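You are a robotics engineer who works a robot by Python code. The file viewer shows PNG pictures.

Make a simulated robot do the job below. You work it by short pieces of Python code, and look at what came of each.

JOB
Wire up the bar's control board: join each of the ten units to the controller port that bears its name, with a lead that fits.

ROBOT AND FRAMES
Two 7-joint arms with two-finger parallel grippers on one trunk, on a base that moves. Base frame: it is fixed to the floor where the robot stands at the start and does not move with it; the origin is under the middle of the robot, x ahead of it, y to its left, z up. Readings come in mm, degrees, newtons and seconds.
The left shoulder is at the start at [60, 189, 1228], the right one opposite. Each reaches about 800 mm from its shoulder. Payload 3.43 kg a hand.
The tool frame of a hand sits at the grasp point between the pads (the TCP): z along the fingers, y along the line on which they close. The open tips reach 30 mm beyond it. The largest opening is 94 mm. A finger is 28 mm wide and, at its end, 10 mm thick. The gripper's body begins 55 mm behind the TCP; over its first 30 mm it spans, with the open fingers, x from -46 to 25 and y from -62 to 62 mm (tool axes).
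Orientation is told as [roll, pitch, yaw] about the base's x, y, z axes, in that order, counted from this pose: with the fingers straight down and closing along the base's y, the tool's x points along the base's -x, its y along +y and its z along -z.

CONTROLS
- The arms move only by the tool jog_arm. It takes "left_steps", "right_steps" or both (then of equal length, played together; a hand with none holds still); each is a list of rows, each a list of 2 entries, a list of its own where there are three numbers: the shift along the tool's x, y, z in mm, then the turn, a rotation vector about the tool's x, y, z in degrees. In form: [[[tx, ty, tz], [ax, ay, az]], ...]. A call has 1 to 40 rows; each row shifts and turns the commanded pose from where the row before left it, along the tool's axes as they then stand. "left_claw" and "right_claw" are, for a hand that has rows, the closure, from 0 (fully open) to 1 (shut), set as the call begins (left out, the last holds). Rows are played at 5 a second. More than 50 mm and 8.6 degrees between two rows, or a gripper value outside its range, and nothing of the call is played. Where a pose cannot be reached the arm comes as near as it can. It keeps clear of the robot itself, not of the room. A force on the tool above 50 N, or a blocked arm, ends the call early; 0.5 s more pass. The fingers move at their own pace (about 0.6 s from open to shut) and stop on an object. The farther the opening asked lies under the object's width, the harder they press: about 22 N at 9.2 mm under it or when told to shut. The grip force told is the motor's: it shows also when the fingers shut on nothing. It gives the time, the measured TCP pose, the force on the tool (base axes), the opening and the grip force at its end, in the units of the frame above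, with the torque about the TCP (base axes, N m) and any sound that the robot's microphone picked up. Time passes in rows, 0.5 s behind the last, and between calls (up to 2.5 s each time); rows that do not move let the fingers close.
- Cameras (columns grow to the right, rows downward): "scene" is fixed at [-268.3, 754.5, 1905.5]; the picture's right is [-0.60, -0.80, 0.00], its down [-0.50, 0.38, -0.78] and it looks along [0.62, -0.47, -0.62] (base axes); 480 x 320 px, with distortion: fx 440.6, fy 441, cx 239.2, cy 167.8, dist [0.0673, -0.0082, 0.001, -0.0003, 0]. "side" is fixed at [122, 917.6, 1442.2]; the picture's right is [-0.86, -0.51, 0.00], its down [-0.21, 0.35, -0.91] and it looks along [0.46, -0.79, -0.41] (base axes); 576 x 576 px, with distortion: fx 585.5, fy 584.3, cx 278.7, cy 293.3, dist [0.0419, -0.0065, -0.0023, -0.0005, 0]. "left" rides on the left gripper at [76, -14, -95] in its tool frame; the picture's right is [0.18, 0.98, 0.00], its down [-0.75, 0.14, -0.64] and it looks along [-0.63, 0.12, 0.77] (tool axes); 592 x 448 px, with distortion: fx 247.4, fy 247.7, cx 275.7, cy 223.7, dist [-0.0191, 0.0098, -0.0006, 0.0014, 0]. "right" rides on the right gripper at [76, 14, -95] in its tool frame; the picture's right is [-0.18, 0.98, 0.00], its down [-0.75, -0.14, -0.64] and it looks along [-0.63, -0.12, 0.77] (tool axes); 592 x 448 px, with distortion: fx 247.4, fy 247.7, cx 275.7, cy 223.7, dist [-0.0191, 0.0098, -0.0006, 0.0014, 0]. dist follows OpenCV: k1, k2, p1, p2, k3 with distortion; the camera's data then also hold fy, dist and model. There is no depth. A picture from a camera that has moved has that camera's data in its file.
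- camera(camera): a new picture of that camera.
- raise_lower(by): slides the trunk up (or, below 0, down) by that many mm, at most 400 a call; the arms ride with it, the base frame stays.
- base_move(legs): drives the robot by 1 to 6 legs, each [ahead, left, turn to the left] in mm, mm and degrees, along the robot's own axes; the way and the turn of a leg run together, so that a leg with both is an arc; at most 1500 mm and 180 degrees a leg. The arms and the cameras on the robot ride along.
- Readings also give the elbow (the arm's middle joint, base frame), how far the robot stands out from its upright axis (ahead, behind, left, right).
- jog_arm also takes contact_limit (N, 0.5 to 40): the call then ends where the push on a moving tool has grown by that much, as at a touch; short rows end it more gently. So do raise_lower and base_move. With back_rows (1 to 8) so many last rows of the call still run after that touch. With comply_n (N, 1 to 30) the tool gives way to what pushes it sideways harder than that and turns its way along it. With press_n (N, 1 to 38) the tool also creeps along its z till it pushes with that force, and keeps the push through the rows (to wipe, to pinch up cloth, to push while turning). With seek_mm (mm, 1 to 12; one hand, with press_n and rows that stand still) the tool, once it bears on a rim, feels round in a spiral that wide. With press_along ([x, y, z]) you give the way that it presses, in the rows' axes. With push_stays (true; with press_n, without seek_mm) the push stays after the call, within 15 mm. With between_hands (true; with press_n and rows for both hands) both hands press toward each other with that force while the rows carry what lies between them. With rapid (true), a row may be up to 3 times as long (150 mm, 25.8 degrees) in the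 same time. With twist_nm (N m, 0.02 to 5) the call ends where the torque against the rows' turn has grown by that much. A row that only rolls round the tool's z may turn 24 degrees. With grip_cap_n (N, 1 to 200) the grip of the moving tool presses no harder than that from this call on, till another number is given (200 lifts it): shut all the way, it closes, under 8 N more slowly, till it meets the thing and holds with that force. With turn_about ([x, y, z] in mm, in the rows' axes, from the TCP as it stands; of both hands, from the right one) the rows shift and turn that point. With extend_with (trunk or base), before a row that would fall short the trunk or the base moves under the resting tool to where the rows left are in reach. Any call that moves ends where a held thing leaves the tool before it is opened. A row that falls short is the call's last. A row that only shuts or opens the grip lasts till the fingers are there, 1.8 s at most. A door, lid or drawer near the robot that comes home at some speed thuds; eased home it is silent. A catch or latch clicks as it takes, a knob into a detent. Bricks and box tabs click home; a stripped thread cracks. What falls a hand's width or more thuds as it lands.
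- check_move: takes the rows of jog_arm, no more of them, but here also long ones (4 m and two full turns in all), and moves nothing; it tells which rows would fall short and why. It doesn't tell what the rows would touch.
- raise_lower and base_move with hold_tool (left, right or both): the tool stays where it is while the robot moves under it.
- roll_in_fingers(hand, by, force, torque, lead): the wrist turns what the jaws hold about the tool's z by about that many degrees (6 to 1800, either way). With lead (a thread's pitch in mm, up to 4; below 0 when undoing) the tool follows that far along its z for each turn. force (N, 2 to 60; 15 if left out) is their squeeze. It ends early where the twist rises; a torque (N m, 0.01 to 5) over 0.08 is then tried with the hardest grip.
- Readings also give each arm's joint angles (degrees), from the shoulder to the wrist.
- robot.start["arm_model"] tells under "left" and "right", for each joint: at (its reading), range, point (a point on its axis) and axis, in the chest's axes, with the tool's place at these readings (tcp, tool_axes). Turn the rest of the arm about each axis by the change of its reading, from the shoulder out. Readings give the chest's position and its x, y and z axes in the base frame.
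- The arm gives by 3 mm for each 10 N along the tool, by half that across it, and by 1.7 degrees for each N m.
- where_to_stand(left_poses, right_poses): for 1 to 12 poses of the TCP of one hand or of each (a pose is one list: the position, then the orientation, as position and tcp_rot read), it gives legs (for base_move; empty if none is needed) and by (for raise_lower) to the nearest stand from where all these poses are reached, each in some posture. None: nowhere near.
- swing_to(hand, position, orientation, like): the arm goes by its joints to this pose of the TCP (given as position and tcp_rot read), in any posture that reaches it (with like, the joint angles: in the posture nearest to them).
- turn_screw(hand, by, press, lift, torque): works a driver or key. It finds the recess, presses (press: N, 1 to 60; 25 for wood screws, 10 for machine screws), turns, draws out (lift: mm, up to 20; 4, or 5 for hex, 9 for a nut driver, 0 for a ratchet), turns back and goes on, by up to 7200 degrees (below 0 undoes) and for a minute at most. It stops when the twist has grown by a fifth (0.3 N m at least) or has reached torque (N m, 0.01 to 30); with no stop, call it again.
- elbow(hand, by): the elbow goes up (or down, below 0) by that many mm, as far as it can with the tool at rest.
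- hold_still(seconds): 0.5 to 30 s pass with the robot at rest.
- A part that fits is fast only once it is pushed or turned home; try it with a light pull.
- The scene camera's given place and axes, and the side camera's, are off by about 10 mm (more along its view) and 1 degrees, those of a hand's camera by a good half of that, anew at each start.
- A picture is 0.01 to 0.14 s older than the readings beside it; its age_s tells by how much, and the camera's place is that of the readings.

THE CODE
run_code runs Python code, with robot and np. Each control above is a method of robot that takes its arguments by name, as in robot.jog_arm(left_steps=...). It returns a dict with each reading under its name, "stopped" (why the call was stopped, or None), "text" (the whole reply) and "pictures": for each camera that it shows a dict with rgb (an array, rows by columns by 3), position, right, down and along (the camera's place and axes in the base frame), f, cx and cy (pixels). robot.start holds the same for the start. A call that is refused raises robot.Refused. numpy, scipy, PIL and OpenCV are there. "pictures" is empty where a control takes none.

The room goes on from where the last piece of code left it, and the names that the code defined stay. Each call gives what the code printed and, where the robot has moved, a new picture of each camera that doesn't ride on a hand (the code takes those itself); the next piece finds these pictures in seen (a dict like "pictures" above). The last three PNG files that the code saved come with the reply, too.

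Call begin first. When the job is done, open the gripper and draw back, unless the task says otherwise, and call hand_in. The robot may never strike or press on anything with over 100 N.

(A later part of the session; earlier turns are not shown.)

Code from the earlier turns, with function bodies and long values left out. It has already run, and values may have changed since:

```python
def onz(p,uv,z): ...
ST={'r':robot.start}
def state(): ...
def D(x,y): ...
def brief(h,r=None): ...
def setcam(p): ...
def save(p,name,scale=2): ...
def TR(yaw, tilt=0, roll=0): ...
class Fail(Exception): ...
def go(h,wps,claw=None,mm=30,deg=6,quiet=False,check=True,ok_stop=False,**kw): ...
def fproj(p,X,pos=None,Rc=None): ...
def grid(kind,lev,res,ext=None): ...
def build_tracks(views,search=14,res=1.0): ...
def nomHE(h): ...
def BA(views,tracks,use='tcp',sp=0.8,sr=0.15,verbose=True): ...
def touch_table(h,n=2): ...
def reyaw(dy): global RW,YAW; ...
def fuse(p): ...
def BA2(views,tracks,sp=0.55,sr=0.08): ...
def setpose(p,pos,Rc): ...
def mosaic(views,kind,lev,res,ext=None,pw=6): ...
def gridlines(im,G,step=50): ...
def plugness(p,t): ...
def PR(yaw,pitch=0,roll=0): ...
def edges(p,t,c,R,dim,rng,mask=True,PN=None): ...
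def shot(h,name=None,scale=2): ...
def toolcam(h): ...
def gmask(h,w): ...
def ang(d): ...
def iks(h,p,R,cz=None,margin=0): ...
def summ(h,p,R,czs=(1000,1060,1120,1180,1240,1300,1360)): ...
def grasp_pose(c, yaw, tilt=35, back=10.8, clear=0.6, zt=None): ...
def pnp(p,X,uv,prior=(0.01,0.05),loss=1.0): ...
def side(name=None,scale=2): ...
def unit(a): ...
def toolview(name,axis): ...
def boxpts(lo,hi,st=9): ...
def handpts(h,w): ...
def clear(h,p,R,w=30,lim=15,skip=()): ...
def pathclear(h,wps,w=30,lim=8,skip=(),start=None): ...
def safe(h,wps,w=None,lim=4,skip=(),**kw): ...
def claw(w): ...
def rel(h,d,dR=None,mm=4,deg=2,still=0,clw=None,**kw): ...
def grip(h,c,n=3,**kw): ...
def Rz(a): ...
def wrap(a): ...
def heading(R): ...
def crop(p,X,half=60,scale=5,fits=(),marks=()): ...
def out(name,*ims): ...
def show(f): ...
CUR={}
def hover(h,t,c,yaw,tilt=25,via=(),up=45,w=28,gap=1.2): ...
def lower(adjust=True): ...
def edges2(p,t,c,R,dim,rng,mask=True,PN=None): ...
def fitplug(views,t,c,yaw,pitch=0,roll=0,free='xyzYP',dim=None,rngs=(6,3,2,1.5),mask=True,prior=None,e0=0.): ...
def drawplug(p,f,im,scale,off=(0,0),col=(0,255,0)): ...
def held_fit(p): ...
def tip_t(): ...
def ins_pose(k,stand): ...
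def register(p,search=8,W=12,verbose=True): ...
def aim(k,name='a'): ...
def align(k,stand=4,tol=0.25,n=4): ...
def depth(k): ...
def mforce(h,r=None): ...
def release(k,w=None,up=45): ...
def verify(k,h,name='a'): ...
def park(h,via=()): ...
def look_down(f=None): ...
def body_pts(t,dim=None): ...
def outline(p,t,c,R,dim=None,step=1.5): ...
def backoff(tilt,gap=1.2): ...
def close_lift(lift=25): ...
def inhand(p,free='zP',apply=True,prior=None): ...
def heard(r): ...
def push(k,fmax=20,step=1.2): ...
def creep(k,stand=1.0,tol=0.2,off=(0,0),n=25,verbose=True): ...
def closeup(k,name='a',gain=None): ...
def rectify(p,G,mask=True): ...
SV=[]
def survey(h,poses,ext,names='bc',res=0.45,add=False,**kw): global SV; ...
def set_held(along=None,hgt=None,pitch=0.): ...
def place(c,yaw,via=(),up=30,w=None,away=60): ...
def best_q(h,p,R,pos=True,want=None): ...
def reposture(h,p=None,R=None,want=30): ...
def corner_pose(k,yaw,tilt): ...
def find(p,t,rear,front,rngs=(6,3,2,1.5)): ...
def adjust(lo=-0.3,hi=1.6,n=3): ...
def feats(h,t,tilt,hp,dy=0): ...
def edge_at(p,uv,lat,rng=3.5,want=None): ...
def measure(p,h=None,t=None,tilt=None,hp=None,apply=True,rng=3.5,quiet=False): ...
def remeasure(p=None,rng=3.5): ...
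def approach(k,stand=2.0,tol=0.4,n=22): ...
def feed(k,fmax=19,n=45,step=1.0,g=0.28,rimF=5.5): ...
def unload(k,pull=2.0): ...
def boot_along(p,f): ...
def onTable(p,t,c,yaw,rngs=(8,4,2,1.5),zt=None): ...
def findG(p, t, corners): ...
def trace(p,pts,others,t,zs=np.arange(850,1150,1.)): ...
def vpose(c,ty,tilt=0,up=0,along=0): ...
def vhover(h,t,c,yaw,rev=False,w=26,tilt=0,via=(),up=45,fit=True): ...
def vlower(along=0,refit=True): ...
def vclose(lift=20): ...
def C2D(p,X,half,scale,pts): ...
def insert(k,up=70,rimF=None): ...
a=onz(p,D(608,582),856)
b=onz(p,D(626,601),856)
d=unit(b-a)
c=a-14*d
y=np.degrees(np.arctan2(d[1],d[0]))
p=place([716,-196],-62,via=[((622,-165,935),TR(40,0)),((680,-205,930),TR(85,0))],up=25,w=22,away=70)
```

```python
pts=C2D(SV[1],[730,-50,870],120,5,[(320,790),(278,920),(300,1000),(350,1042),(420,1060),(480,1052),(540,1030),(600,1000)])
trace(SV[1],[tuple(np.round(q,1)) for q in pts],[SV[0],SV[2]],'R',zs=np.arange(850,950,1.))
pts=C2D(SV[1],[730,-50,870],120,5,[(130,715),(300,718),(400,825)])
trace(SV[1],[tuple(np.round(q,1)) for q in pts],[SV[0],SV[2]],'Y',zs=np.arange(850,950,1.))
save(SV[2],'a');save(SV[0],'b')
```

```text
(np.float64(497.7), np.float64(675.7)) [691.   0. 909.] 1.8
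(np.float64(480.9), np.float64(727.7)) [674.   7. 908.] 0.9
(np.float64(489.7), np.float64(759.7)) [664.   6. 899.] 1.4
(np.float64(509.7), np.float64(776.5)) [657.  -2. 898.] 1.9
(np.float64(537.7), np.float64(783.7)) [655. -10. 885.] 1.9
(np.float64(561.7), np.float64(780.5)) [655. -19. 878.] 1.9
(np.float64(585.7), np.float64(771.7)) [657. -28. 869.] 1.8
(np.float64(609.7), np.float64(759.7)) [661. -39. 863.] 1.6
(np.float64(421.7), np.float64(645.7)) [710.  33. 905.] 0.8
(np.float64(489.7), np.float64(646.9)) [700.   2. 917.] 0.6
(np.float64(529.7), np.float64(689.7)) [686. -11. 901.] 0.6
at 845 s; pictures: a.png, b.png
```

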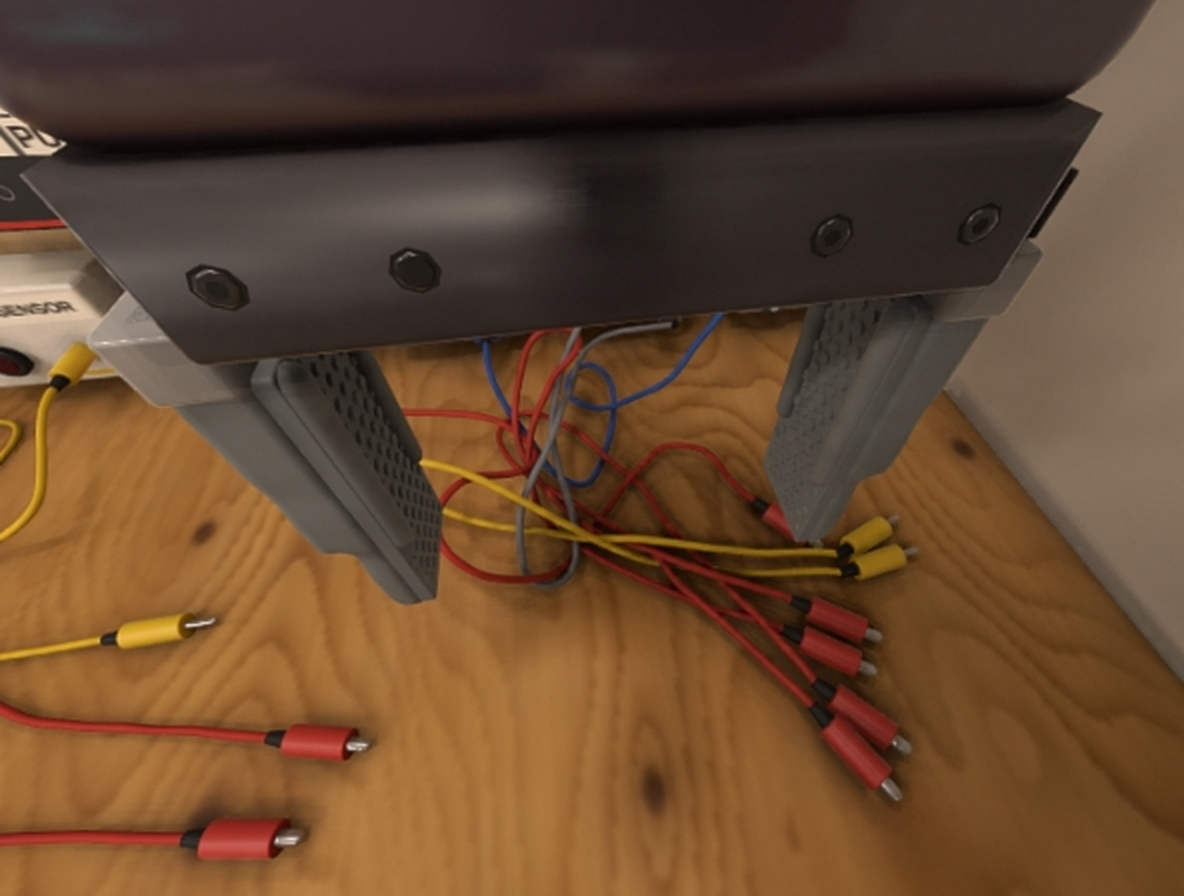

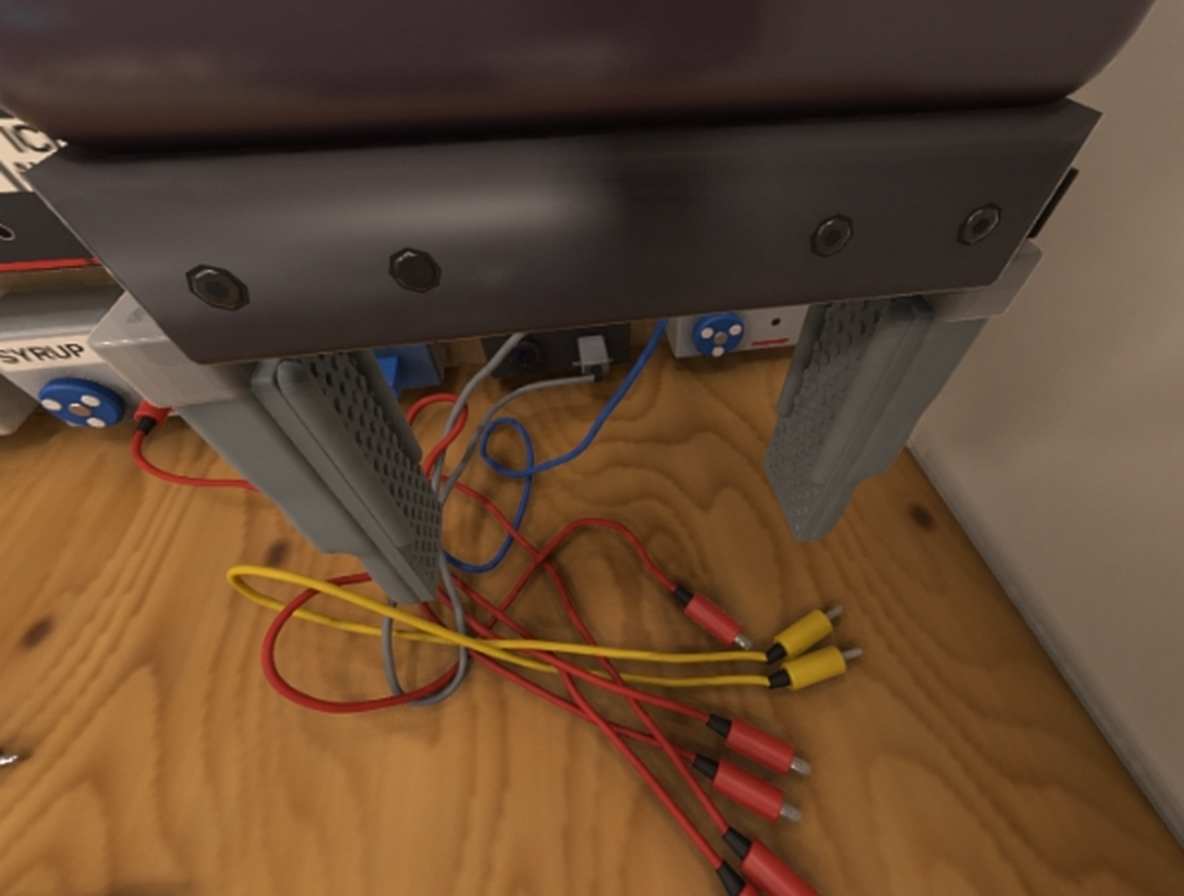

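```python
def tip_pose(k,yaw,tilt=0):
    R=TR(yaw,tilt);return np.array(k,float)-R@[0,0,30.],R
P,R=tip_pose((655,-11,872),-88);print(summ('right',P,R,(1180,1220)))
safe('right',[((640,-20,1000),TR(-60,0)),(P+[0,0,45],R)],claw=claw(20));state();p=shot('right')
out('a',crop(p,[655,-11,884],80,6,marks=[[655,-10,885],[655,-19,878],[657,-2,898]]));save(p,'b')
```

```text
| 1180: q6 22..49 q5 0 q7 111 | 1220: q6 19..44 q5 0 q7 111
right t 849.1 p [657.5 -10.1 944.6] rpy [  0.    0.1 -87.9] F [-0.5 -0.1 -0.2] w 20.1 g 0.0 q [-23, 47, 10, 99, 0, 24, 111] cz 1215.9
at 850 s; pictures: scene, side, a.png, b.png
```

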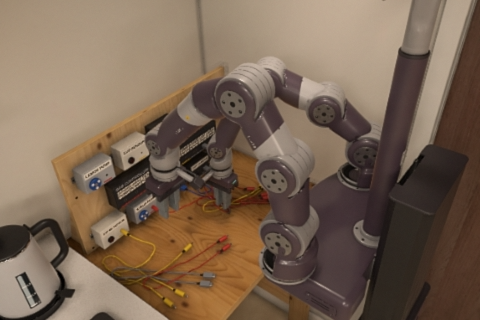

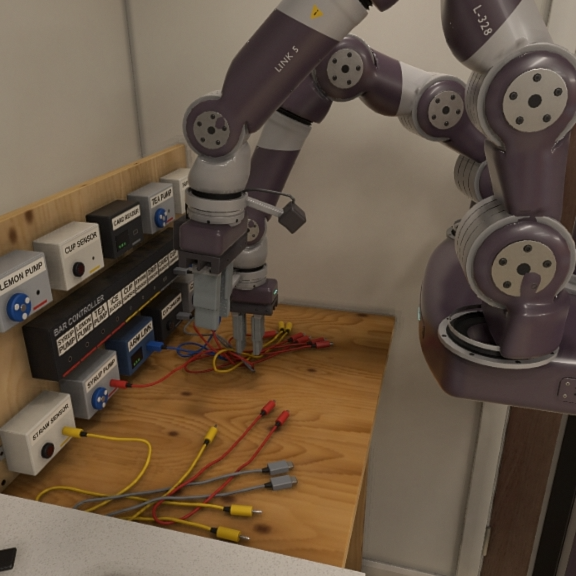

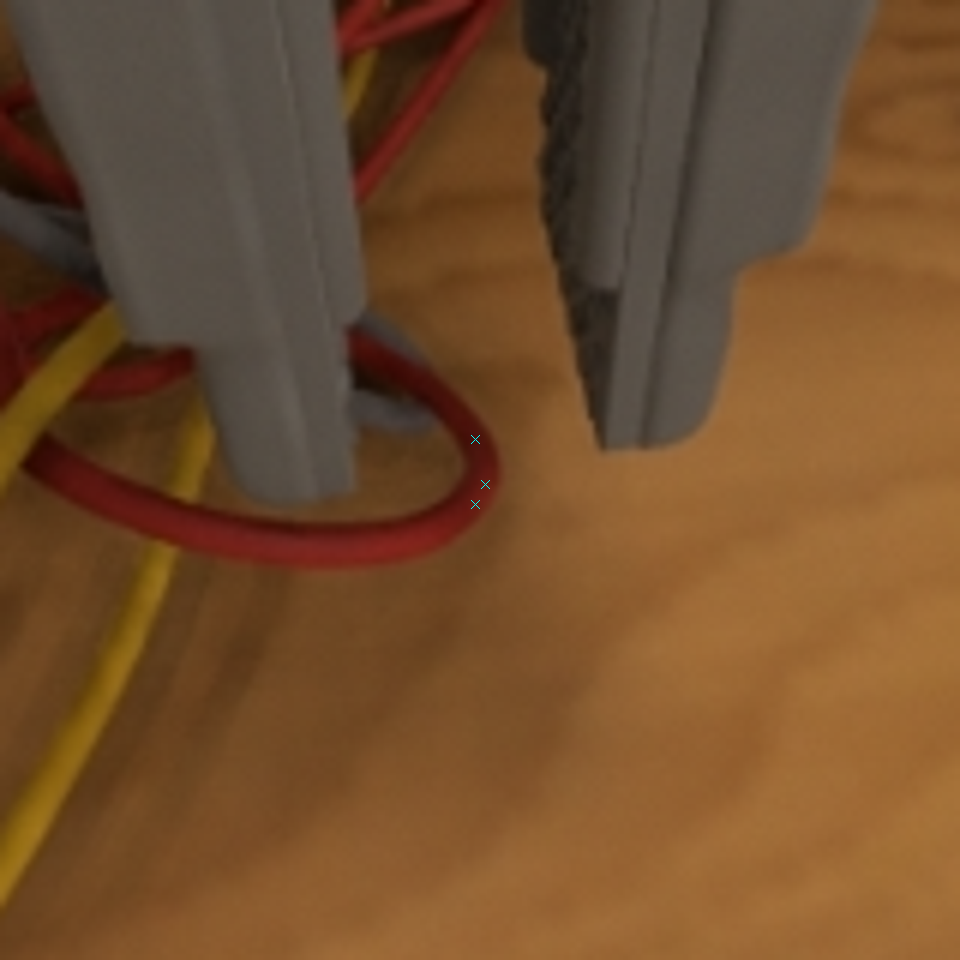

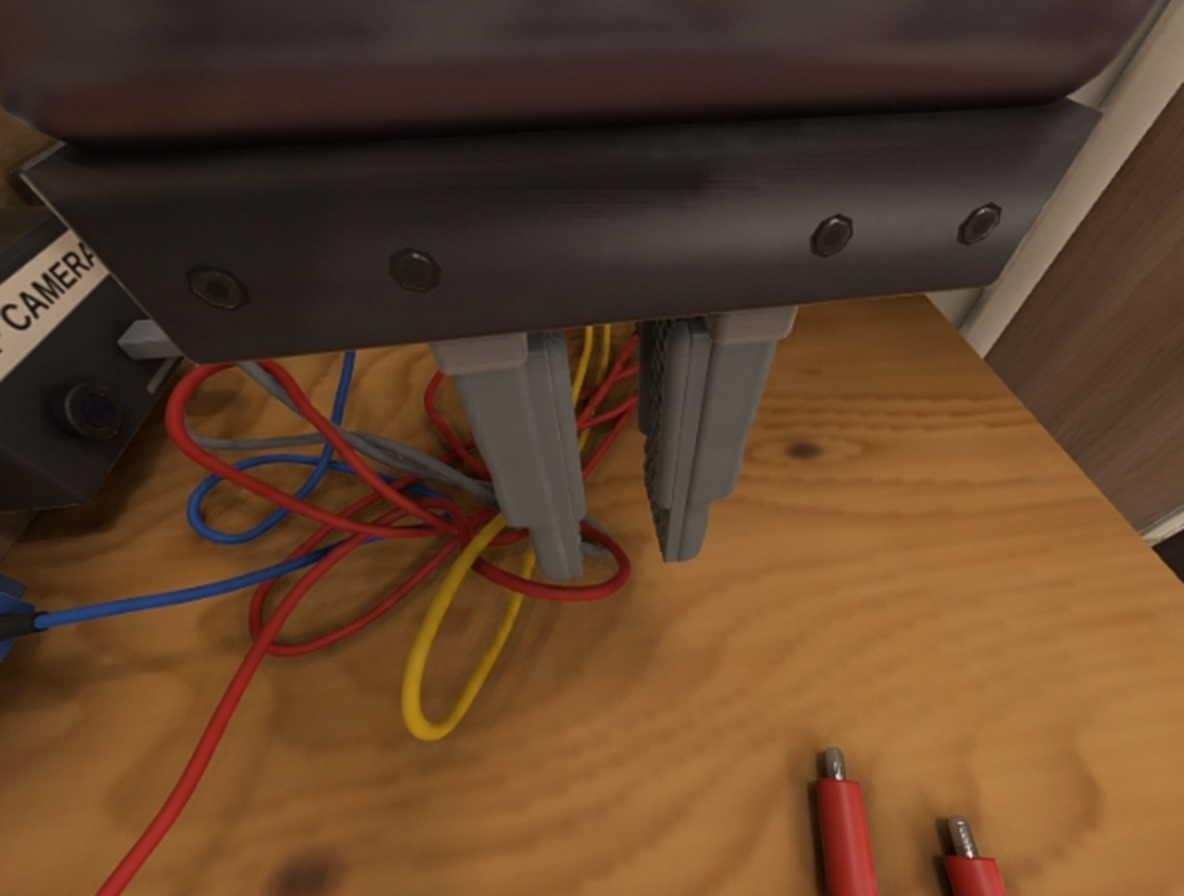

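```python
rel('right',[-3,-4,0]);r=rel('right',[0,0,-42],mm=4,contact_limit=3);brief('right');grip('right',1.0,6);brief('right');state();p=shot('right');out('a',crop(p,p['tp']+[0,0,-20],110,4))
r=rel('right',[-72,62,-4],Rz(25),mm=5,contact_limit=3);brief('right');state();shot('right','b');print(mforce('right'))
```

```text
right t 853.0 p [654.8 -14.6 905.9] rpy [  0.    0.1 -87.9] F [ 0.1 -0.4  0.7] w 20.1 g 0.2 q [-23, 52, 12, 97, 0, 20, 110] cz 1215.9 
right t 854.7 p [655.1 -14.6 906.1] rpy [ -0.1   0.  -87.9] F [ 0.3  0.6 -0.3] w 3.2 g 21.6 q [-23, 52, 12, 97, 0, 20, 110] cz 1215.9 
right t 859.7 p [582.2  48.3 900.5] rpy [ -0.2  -0.4 -63.1] F [ 1.7 -0.8  0.3] w 3.2 g 22.0 q [-36, 48, 15, 102, -2, 14, 101] cz 1215.9 
[ 1.42 -1.1   0.18]
at 861 s; pictures: scene, side, a.png, b.png
```

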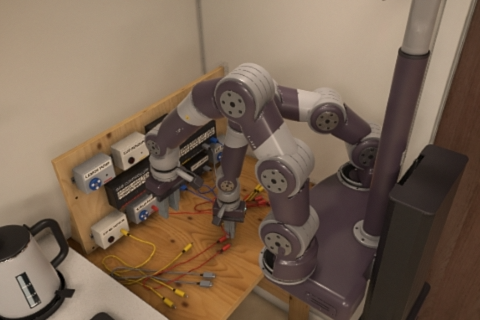

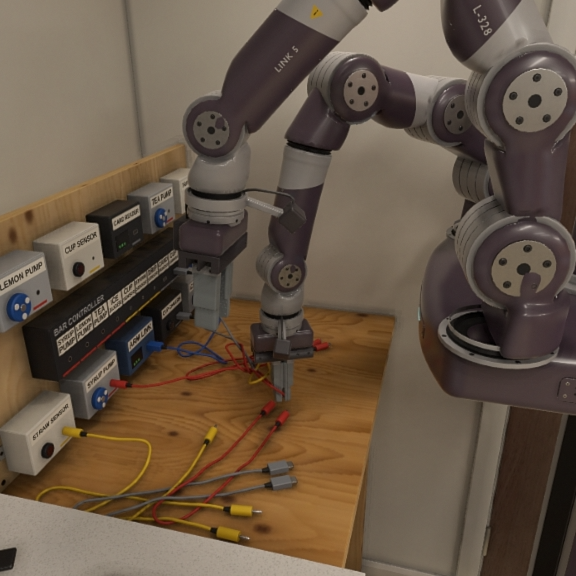

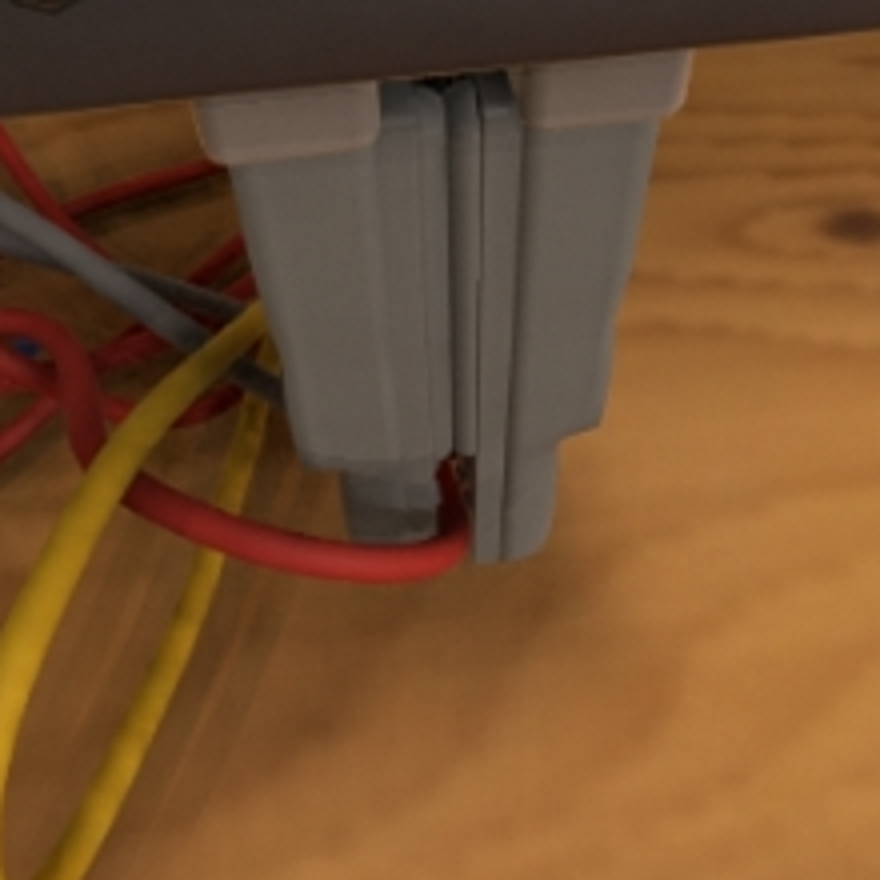

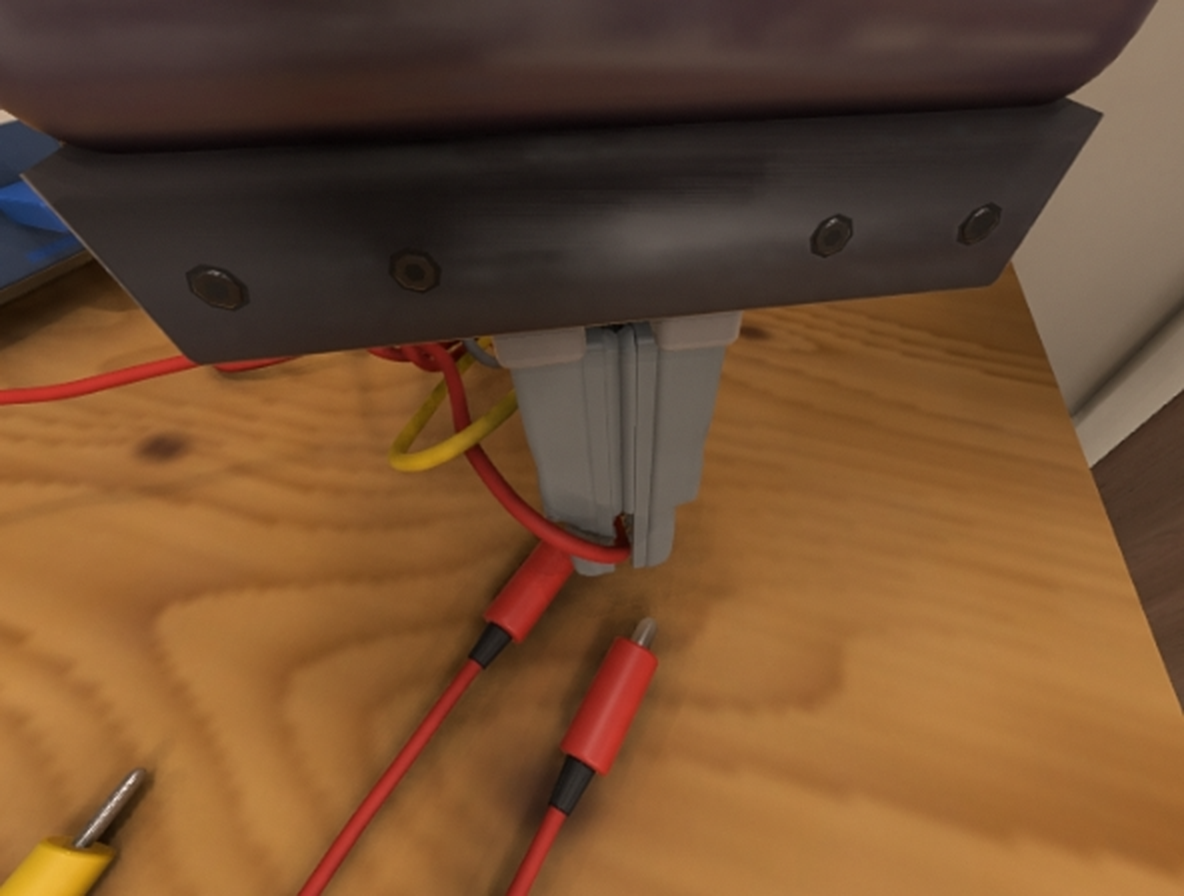

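```python
safe('left',[((715,150,1060),TR(-95,25))],claw=0);state();p=shot('left','a');out('b',crop(p,[690,-50,870],110,5))
```

```text
left t 865.0 p [ 717.2  151.  1060.5] rpy [  0.3 -25.2 -95. ] F [ 0.  -0.3 -0.2] w 94.2 g 0.1 q [4, 33, 19, 85, 32, 52, -121] cz 1216.5
at 866 s; pictures: scene, side, a.png, b.png
```

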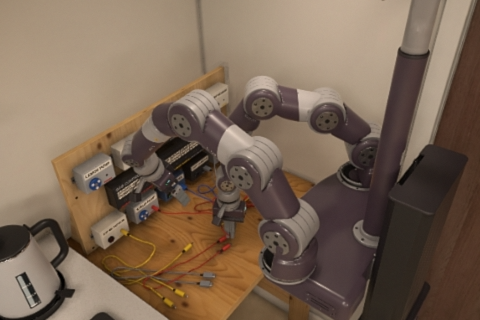

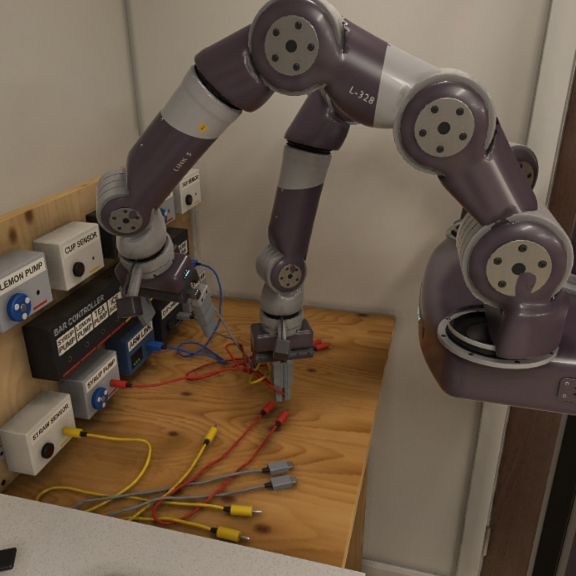

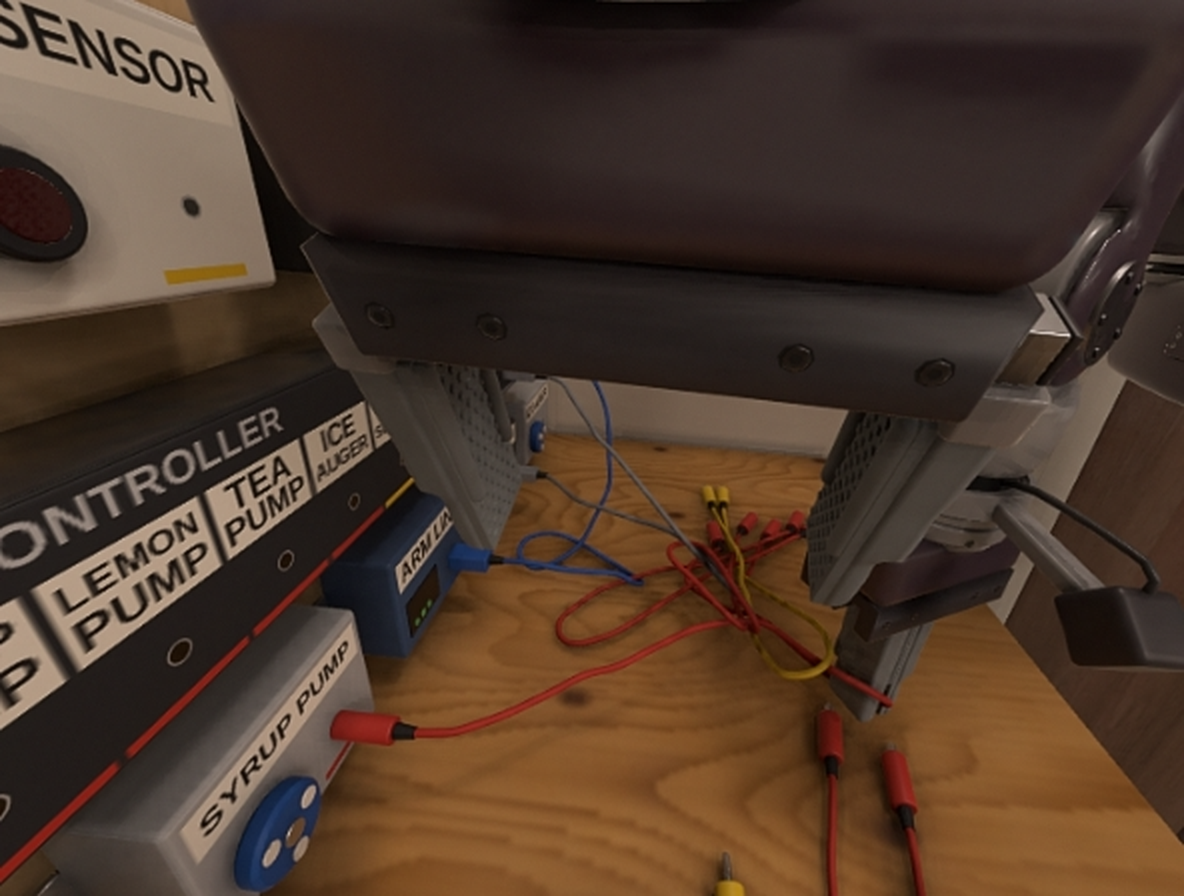

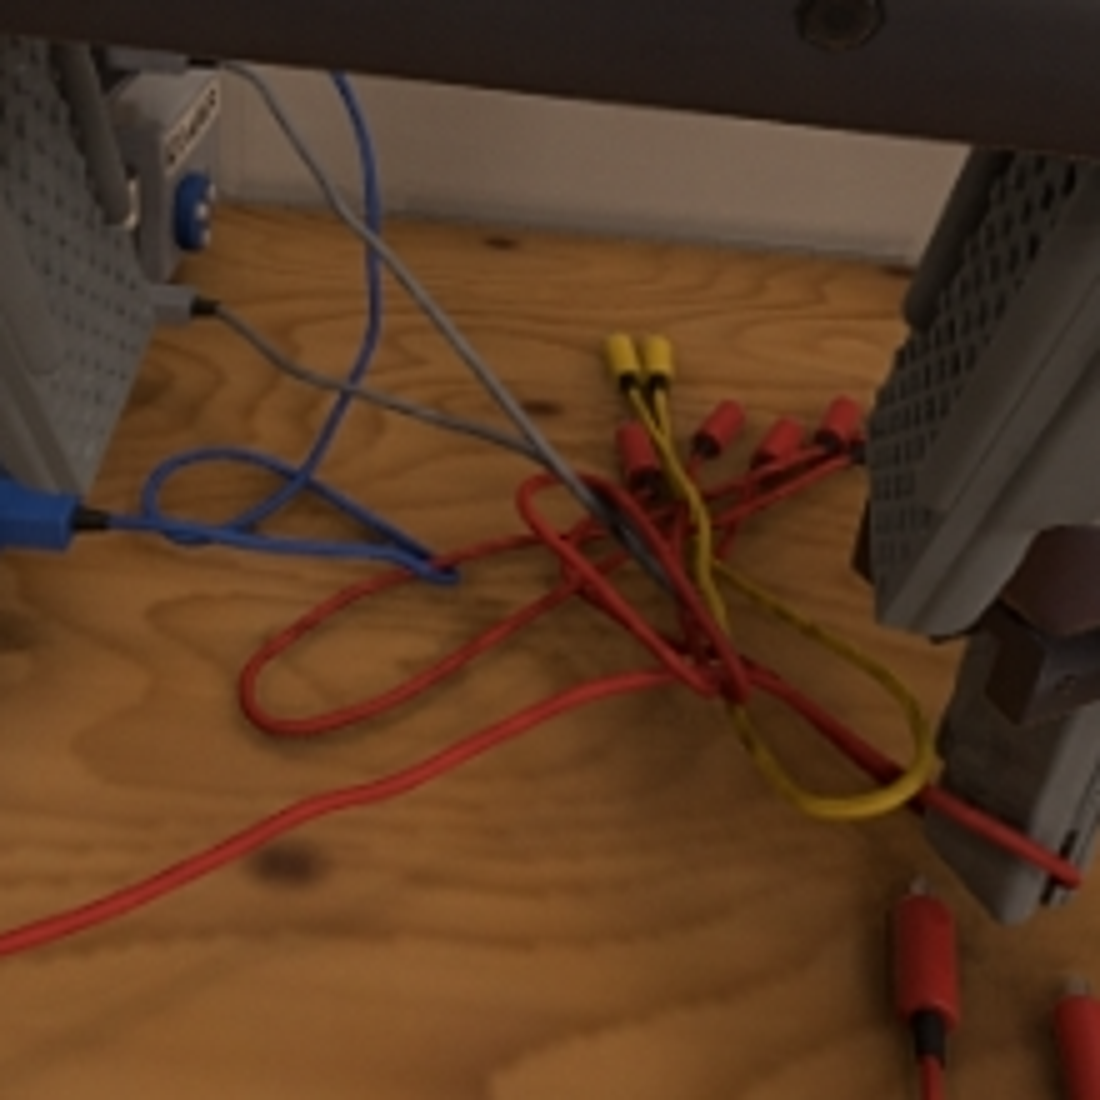

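```python
park('left')
r=rel('right',[22,-24,0],mm=5,contact_limit=3);grip('right',claw(18),4);r=rel('right',[0,0,60],mm=6,contact_limit=3);brief('right')
safe('right',[((620,-10,1020),TR(-20,0))],quiet=True)
survey('right',[((650,-20,1020),TR(0,0)),((660,-110,1020),TR(0,0))],(500,870,-270,150),names='')
out('b',crop(SV[0],[670,-30,870],120,5));out('c',crop(SV[1],[670,-100,860],120,5))
```

```text
left t 869.3 p [ 608.   246.7 1136.9] rpy [ 0.3 -4.8  0.1] F [-0.6  0.5 -0.6] w 94.2 g 0.1 q [7, 4, 16, 116, 0, 39, -7] cz 1216.9 
right t 875.4 p [603.7  25.7 959. ] rpy [ -0.3  -0.4 -63.2] F [-0.3 -0.3 -0.3] w 18.4 g 0.0 q [-32, 40, 13, 106, -1, 21, 95] cz 1216.9 
[369, 370]
right t 881.1 p [ 658.8 -110.5 1019.6] rpy [0.1 0.3 0.2] F [ 0.5  0.1 -0.6] w 93.9 g 0.1 q [-9, 32, 11, 107, 0, 30, 9] cz 1216.6
at 881 s; pictures: scene, side, a.png, b.png, c.png
```

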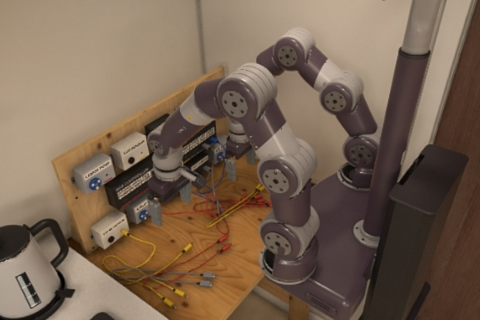

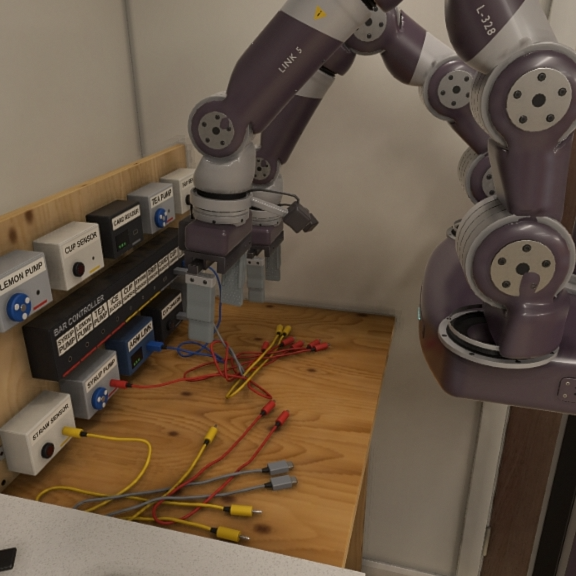

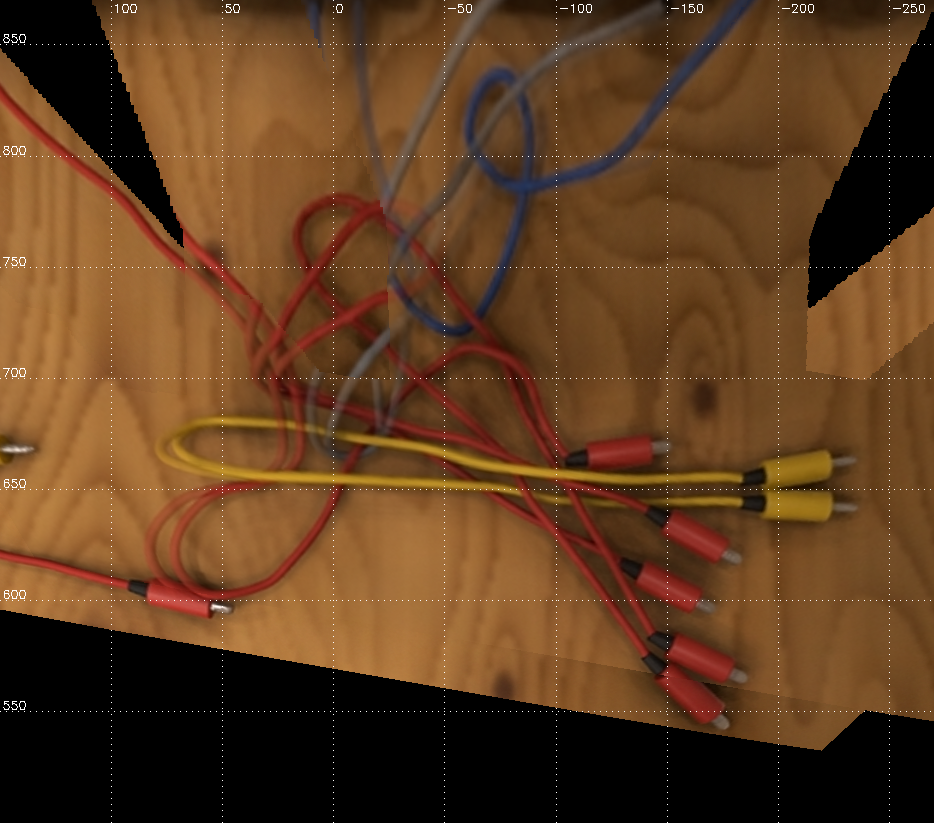

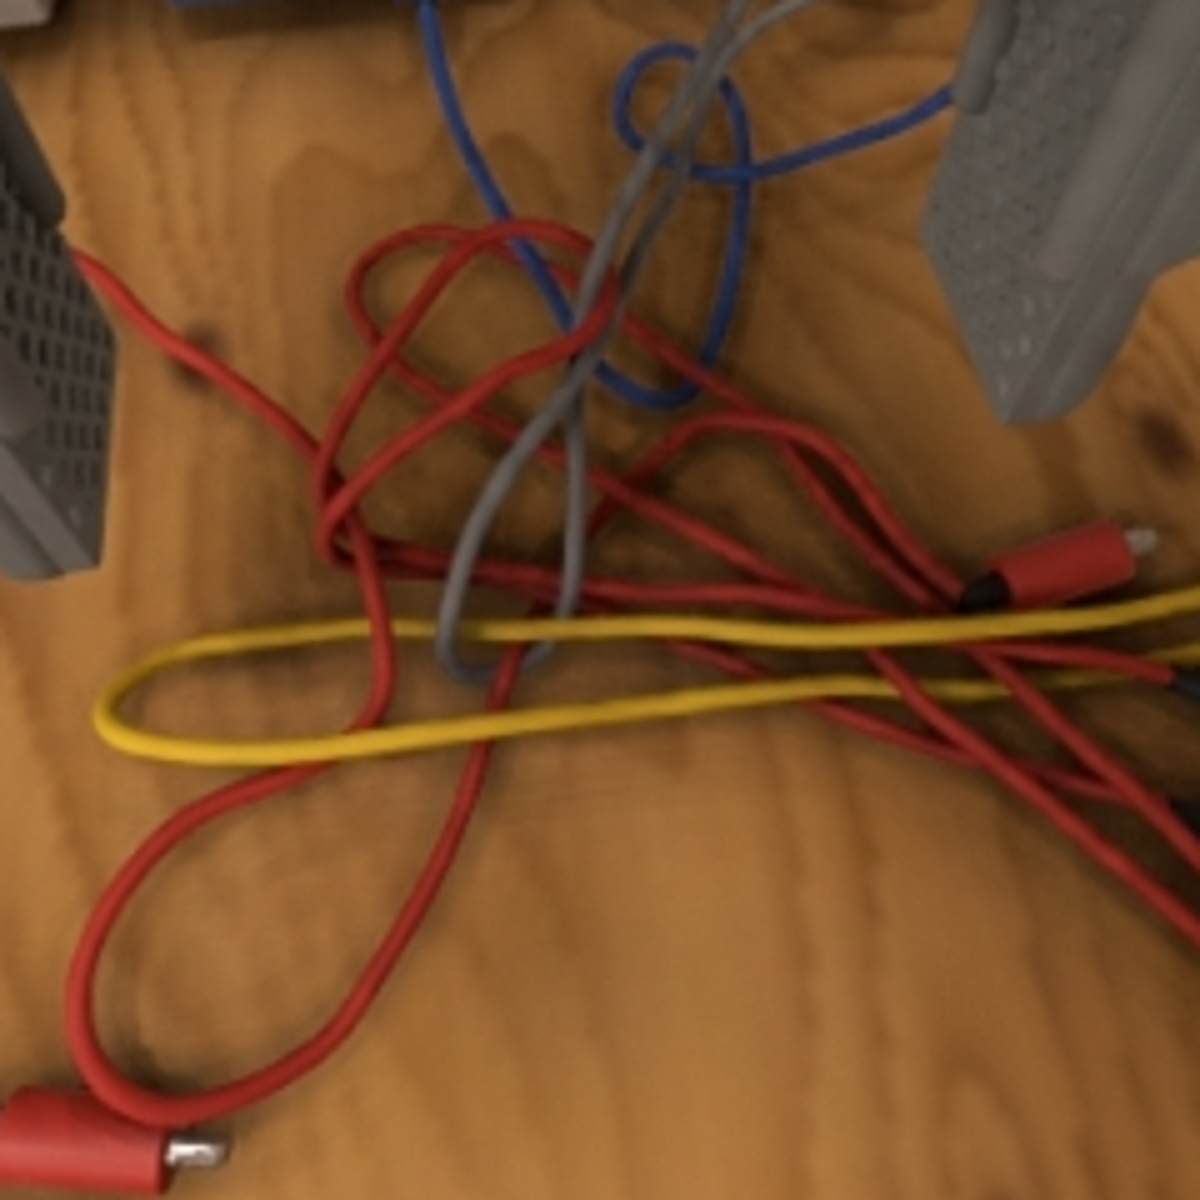

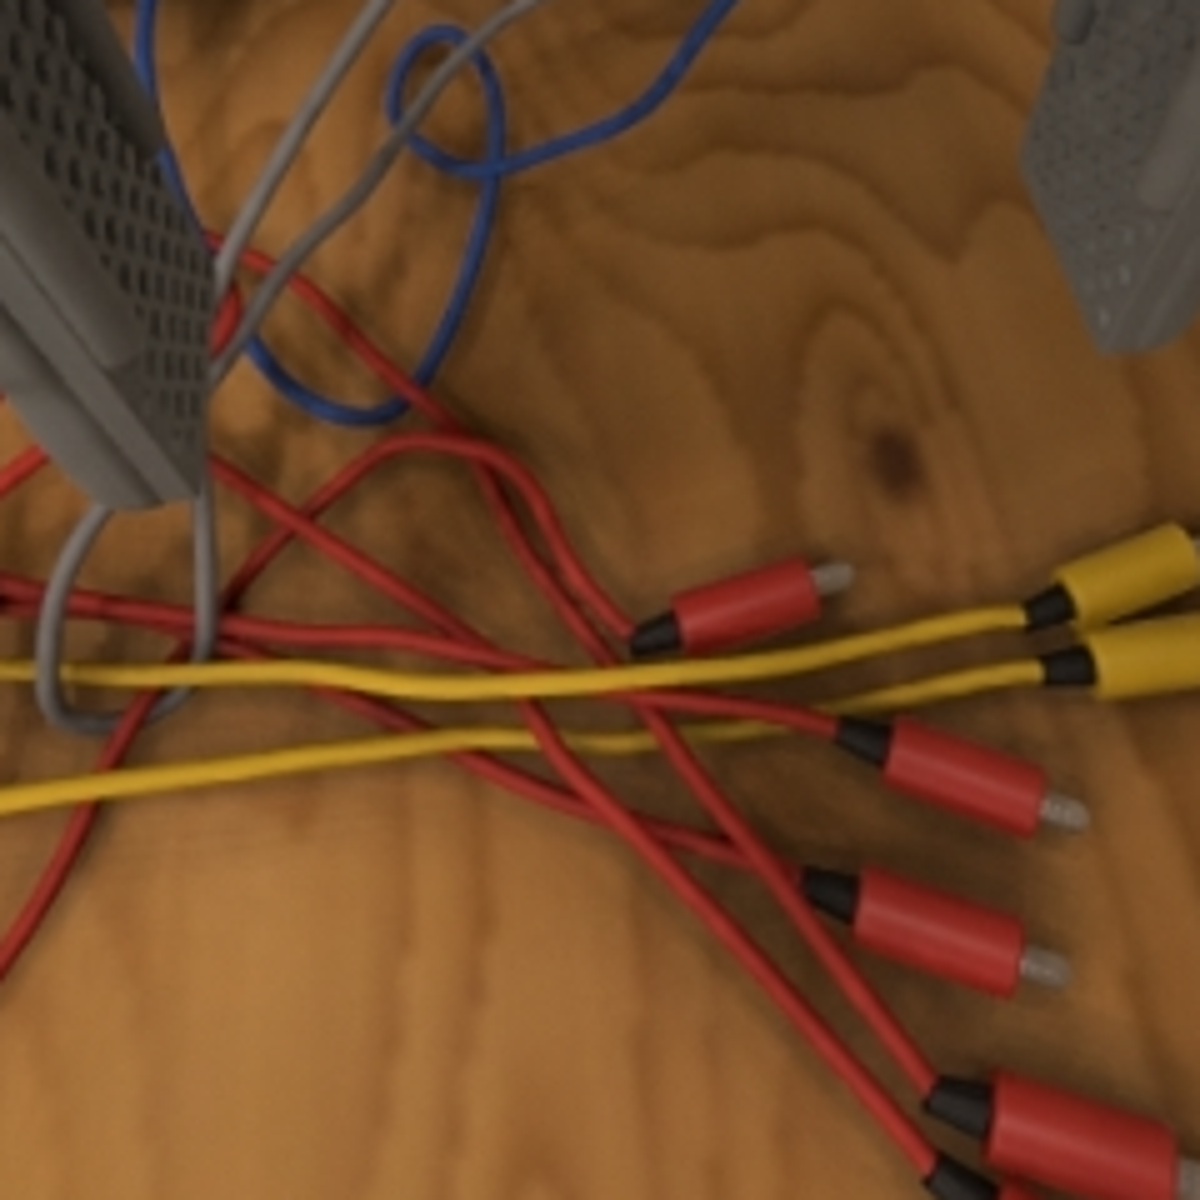

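```python
pts=C2D(SV[0],[670,-30,870],120,5,[(480,770),(455,830),(410,920),(370,990),(320,1050),(220,1100),(100,1080),(85,960),(160,840)])
trace(SV[0],[tuple(np.round(q,1)) for q in pts],[SV[1]],'R',zs=np.arange(850,930,1.))
P,R=tip_pose((628,11,852),-25)
safe('right',[((630,0,1000),TR(-25,0)),(P+[0,0,55],R)],claw=claw(20));state();p=shot('right')
out('a',crop(p,[628,11,860],80,6,marks=[[628,11,853],[628,11,865]]));save(p,'b')
trace(SV[0],[tuple(np.round(q,1)) for q in pts],[SV[1],p],'R',zs=np.arange(850,930,1.))
```

```text
(np.float64(587.7), np.float64(679.7)) [646.  -2. 857.] 0.8
(np.float64(577.7), np.float64(703.7)) [638.   4. 852.] 0.8
(np.float64(559.7), np.float64(739.7)) [624.  13. 853.] 0.7
(np.float64(543.7), np.float64(767.7)) [614.  21. 854.] 0.7
(np.float64(523.7), np.float64(791.7)) [600.  20. 917.] 1.0
(np.float64(483.7), np.float64(811.7)) [601.  42. 875.] 0.9
(np.float64(435.7), np.float64(803.7)) [607.  62. 869.] 1.0
(np.float64(429.7), np.float64(755.7)) [622.  62. 881.] 1.0
(np.float64(459.7), np.float64(707.7)) [639.  52. 878.] 0.8
right t 883.2 p [627.2  11.  936. ] rpy [ -0.1   0.  -25.4] F [-0.5  1.   0.2] w 19.9 g 0.1 q [-28, 44, 16, 99, 0, 21, 53] cz 1215.2 
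(np.float64(587.7), np.float64(679.7)) [647.  -2. 856.] 1.6
(np.float64(577.7), np.float64(703.7)) [638.   4. 852.] 1.8
(np.float64(559.7), np.float64(739.7)) [624.  13. 853.] 1.7
(np.float64(543.7), np.float64(767.7)) [614.  21. 854.] 1.6
(np.float64(523.7), np.float64(791.7)) [607.  30. 854.] 1.7
(np.float64(483.7), np.float64(811.7)) [603.  47. 853.] 1.9
(np.float64(435.7), np.float64(803.7)) [607.  61. 873.] 2.0
(np.float64(429.7), np.float64(755.7)) [622.  62. 881.] 1.9
(np.float64(459.7), np.float64(707.7)) [639.  52. 878.] 1.7
at 884 s; pictures: scene, side, a.png, b.png
```

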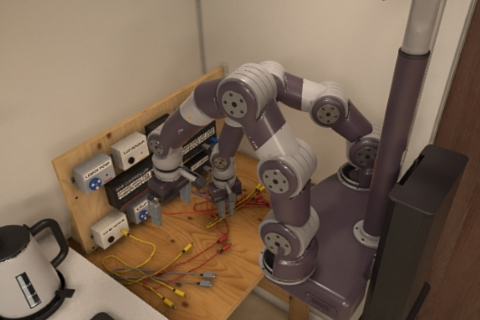

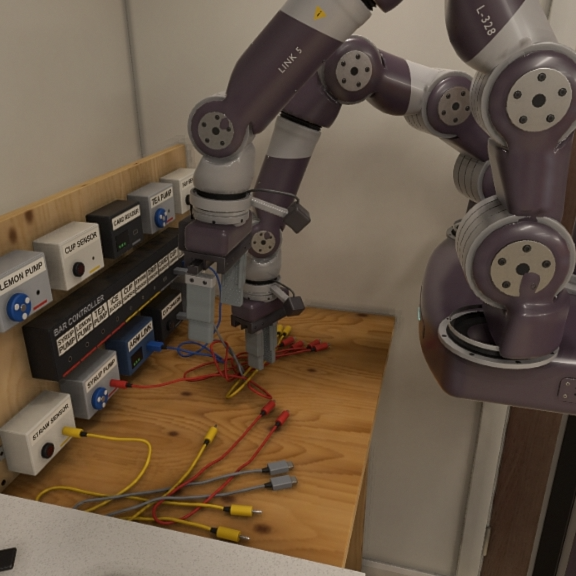

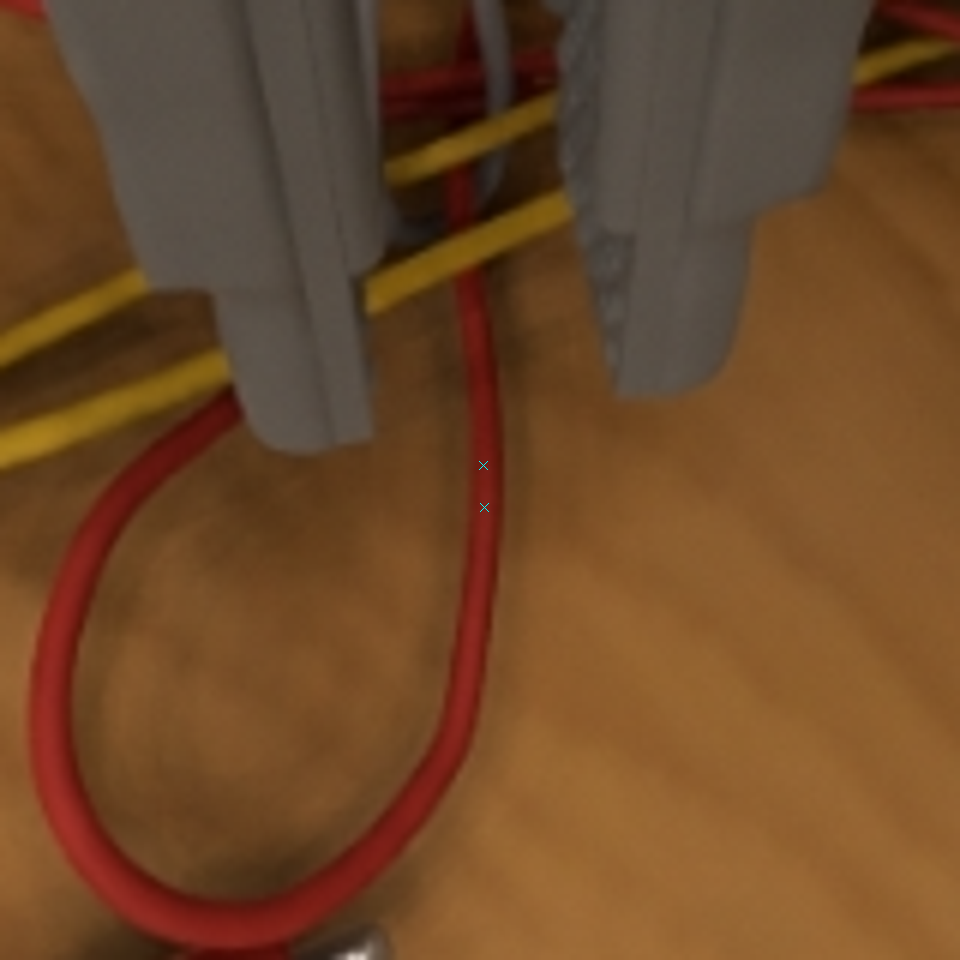

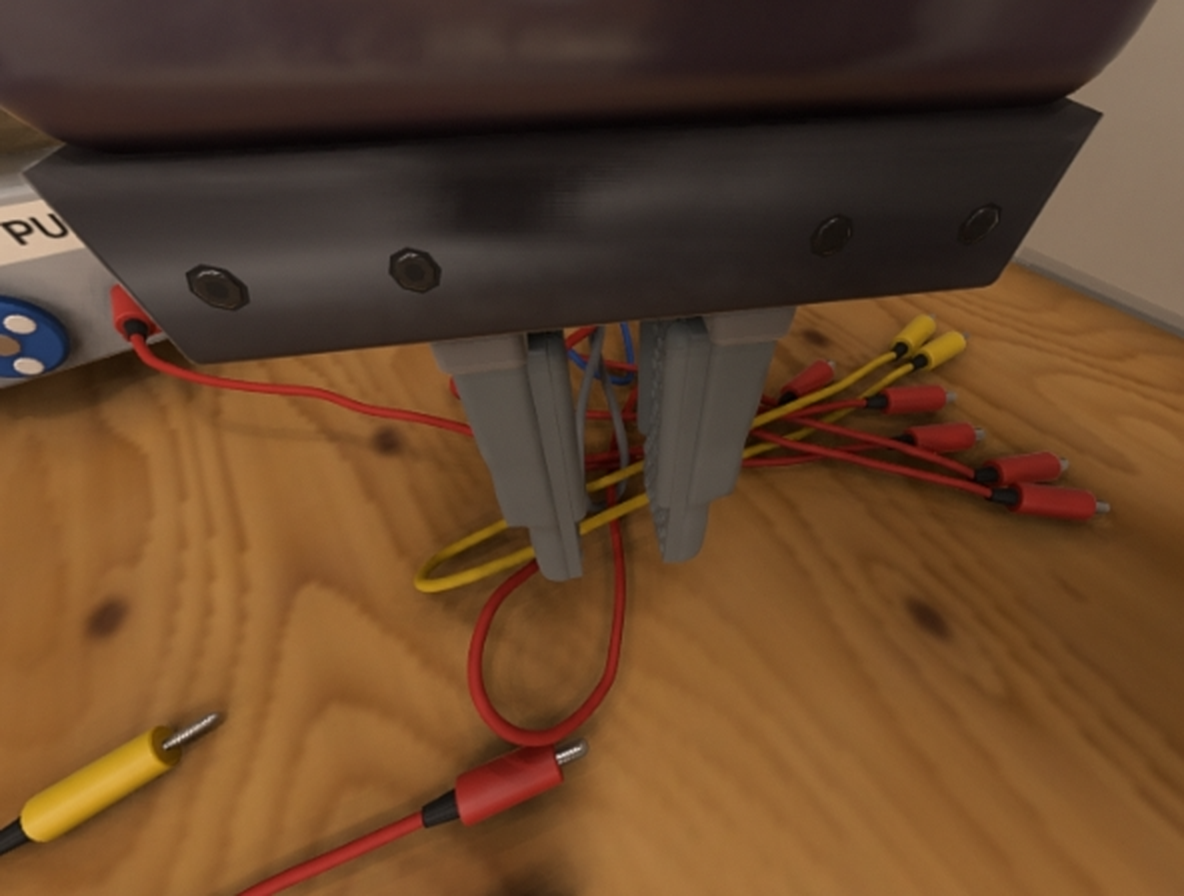

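```python
rel('right',[-5,3,0],Rz(-6));r=rel('right',[0,0,-50],mm=4,contact_limit=3);brief('right')
if not r['stopped']: r=rel('right',[0,0,-10],mm=0.7,contact_limit=2.5)
brief('right');grip('right',1.0,6);brief('right')
if ST['r']['right_width']<2: raise Fail('missed')
rel('right',[0,0,10],mm=3,contact_limit=3)
r=rel('right',[-112,-25,4],Rz(30),mm=5,contact_limit=3);brief('right');state();shot('right','b');print(mforce('right'))
```

```text
right t 887.9 p [624.2  12.  887.8] rpy [  0.1   0.  -31.4] F [-0.4 -0.5 -0.3] w 19.9 g 0.1 q [-28, 50, 18, 96, 0, 16, 60] cz 1215.2 
right t 890.9 p [623.7  13.3 881.6] rpy [  0.1   0.  -31.4] F [-0.7 -0.   0.3] w 19.9 g 0.1 q [-28, 51, 18, 95, 0, 15, 60] cz 1215.2 STOP: stopped in row 13 (right hand): the force on the tool changed by as much as was asked; the commanded pose now lies on the row's line, as far along as the tool got
right t 892.5 p [623.7  13.4 881.8] rpy [  0.    0.  -31.4] F [ 0.1 -0.   0.2] w 3.3 g 22.0 q [-28, 51, 18, 95, 0, 15, 60] cz 1215.2 
right t 898.0 p [543.3  -5.1 894.1] rpy [ 0.1 -0.2 -9.9] F [ 0.8 -0.4  0.5] w 3.3 g 22.0 q [-32, 41, 26, 111, -1, 2, 43] cz 1215.2 STOP: stopped in row 18 (right hand): the force on the tool changed by as much as was asked; the commanded pose now lies on the row's line, as far along as the tool got
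[ 1.52 -0.16  0.39]
at 899 s; pictures: scene, side, b.png
```

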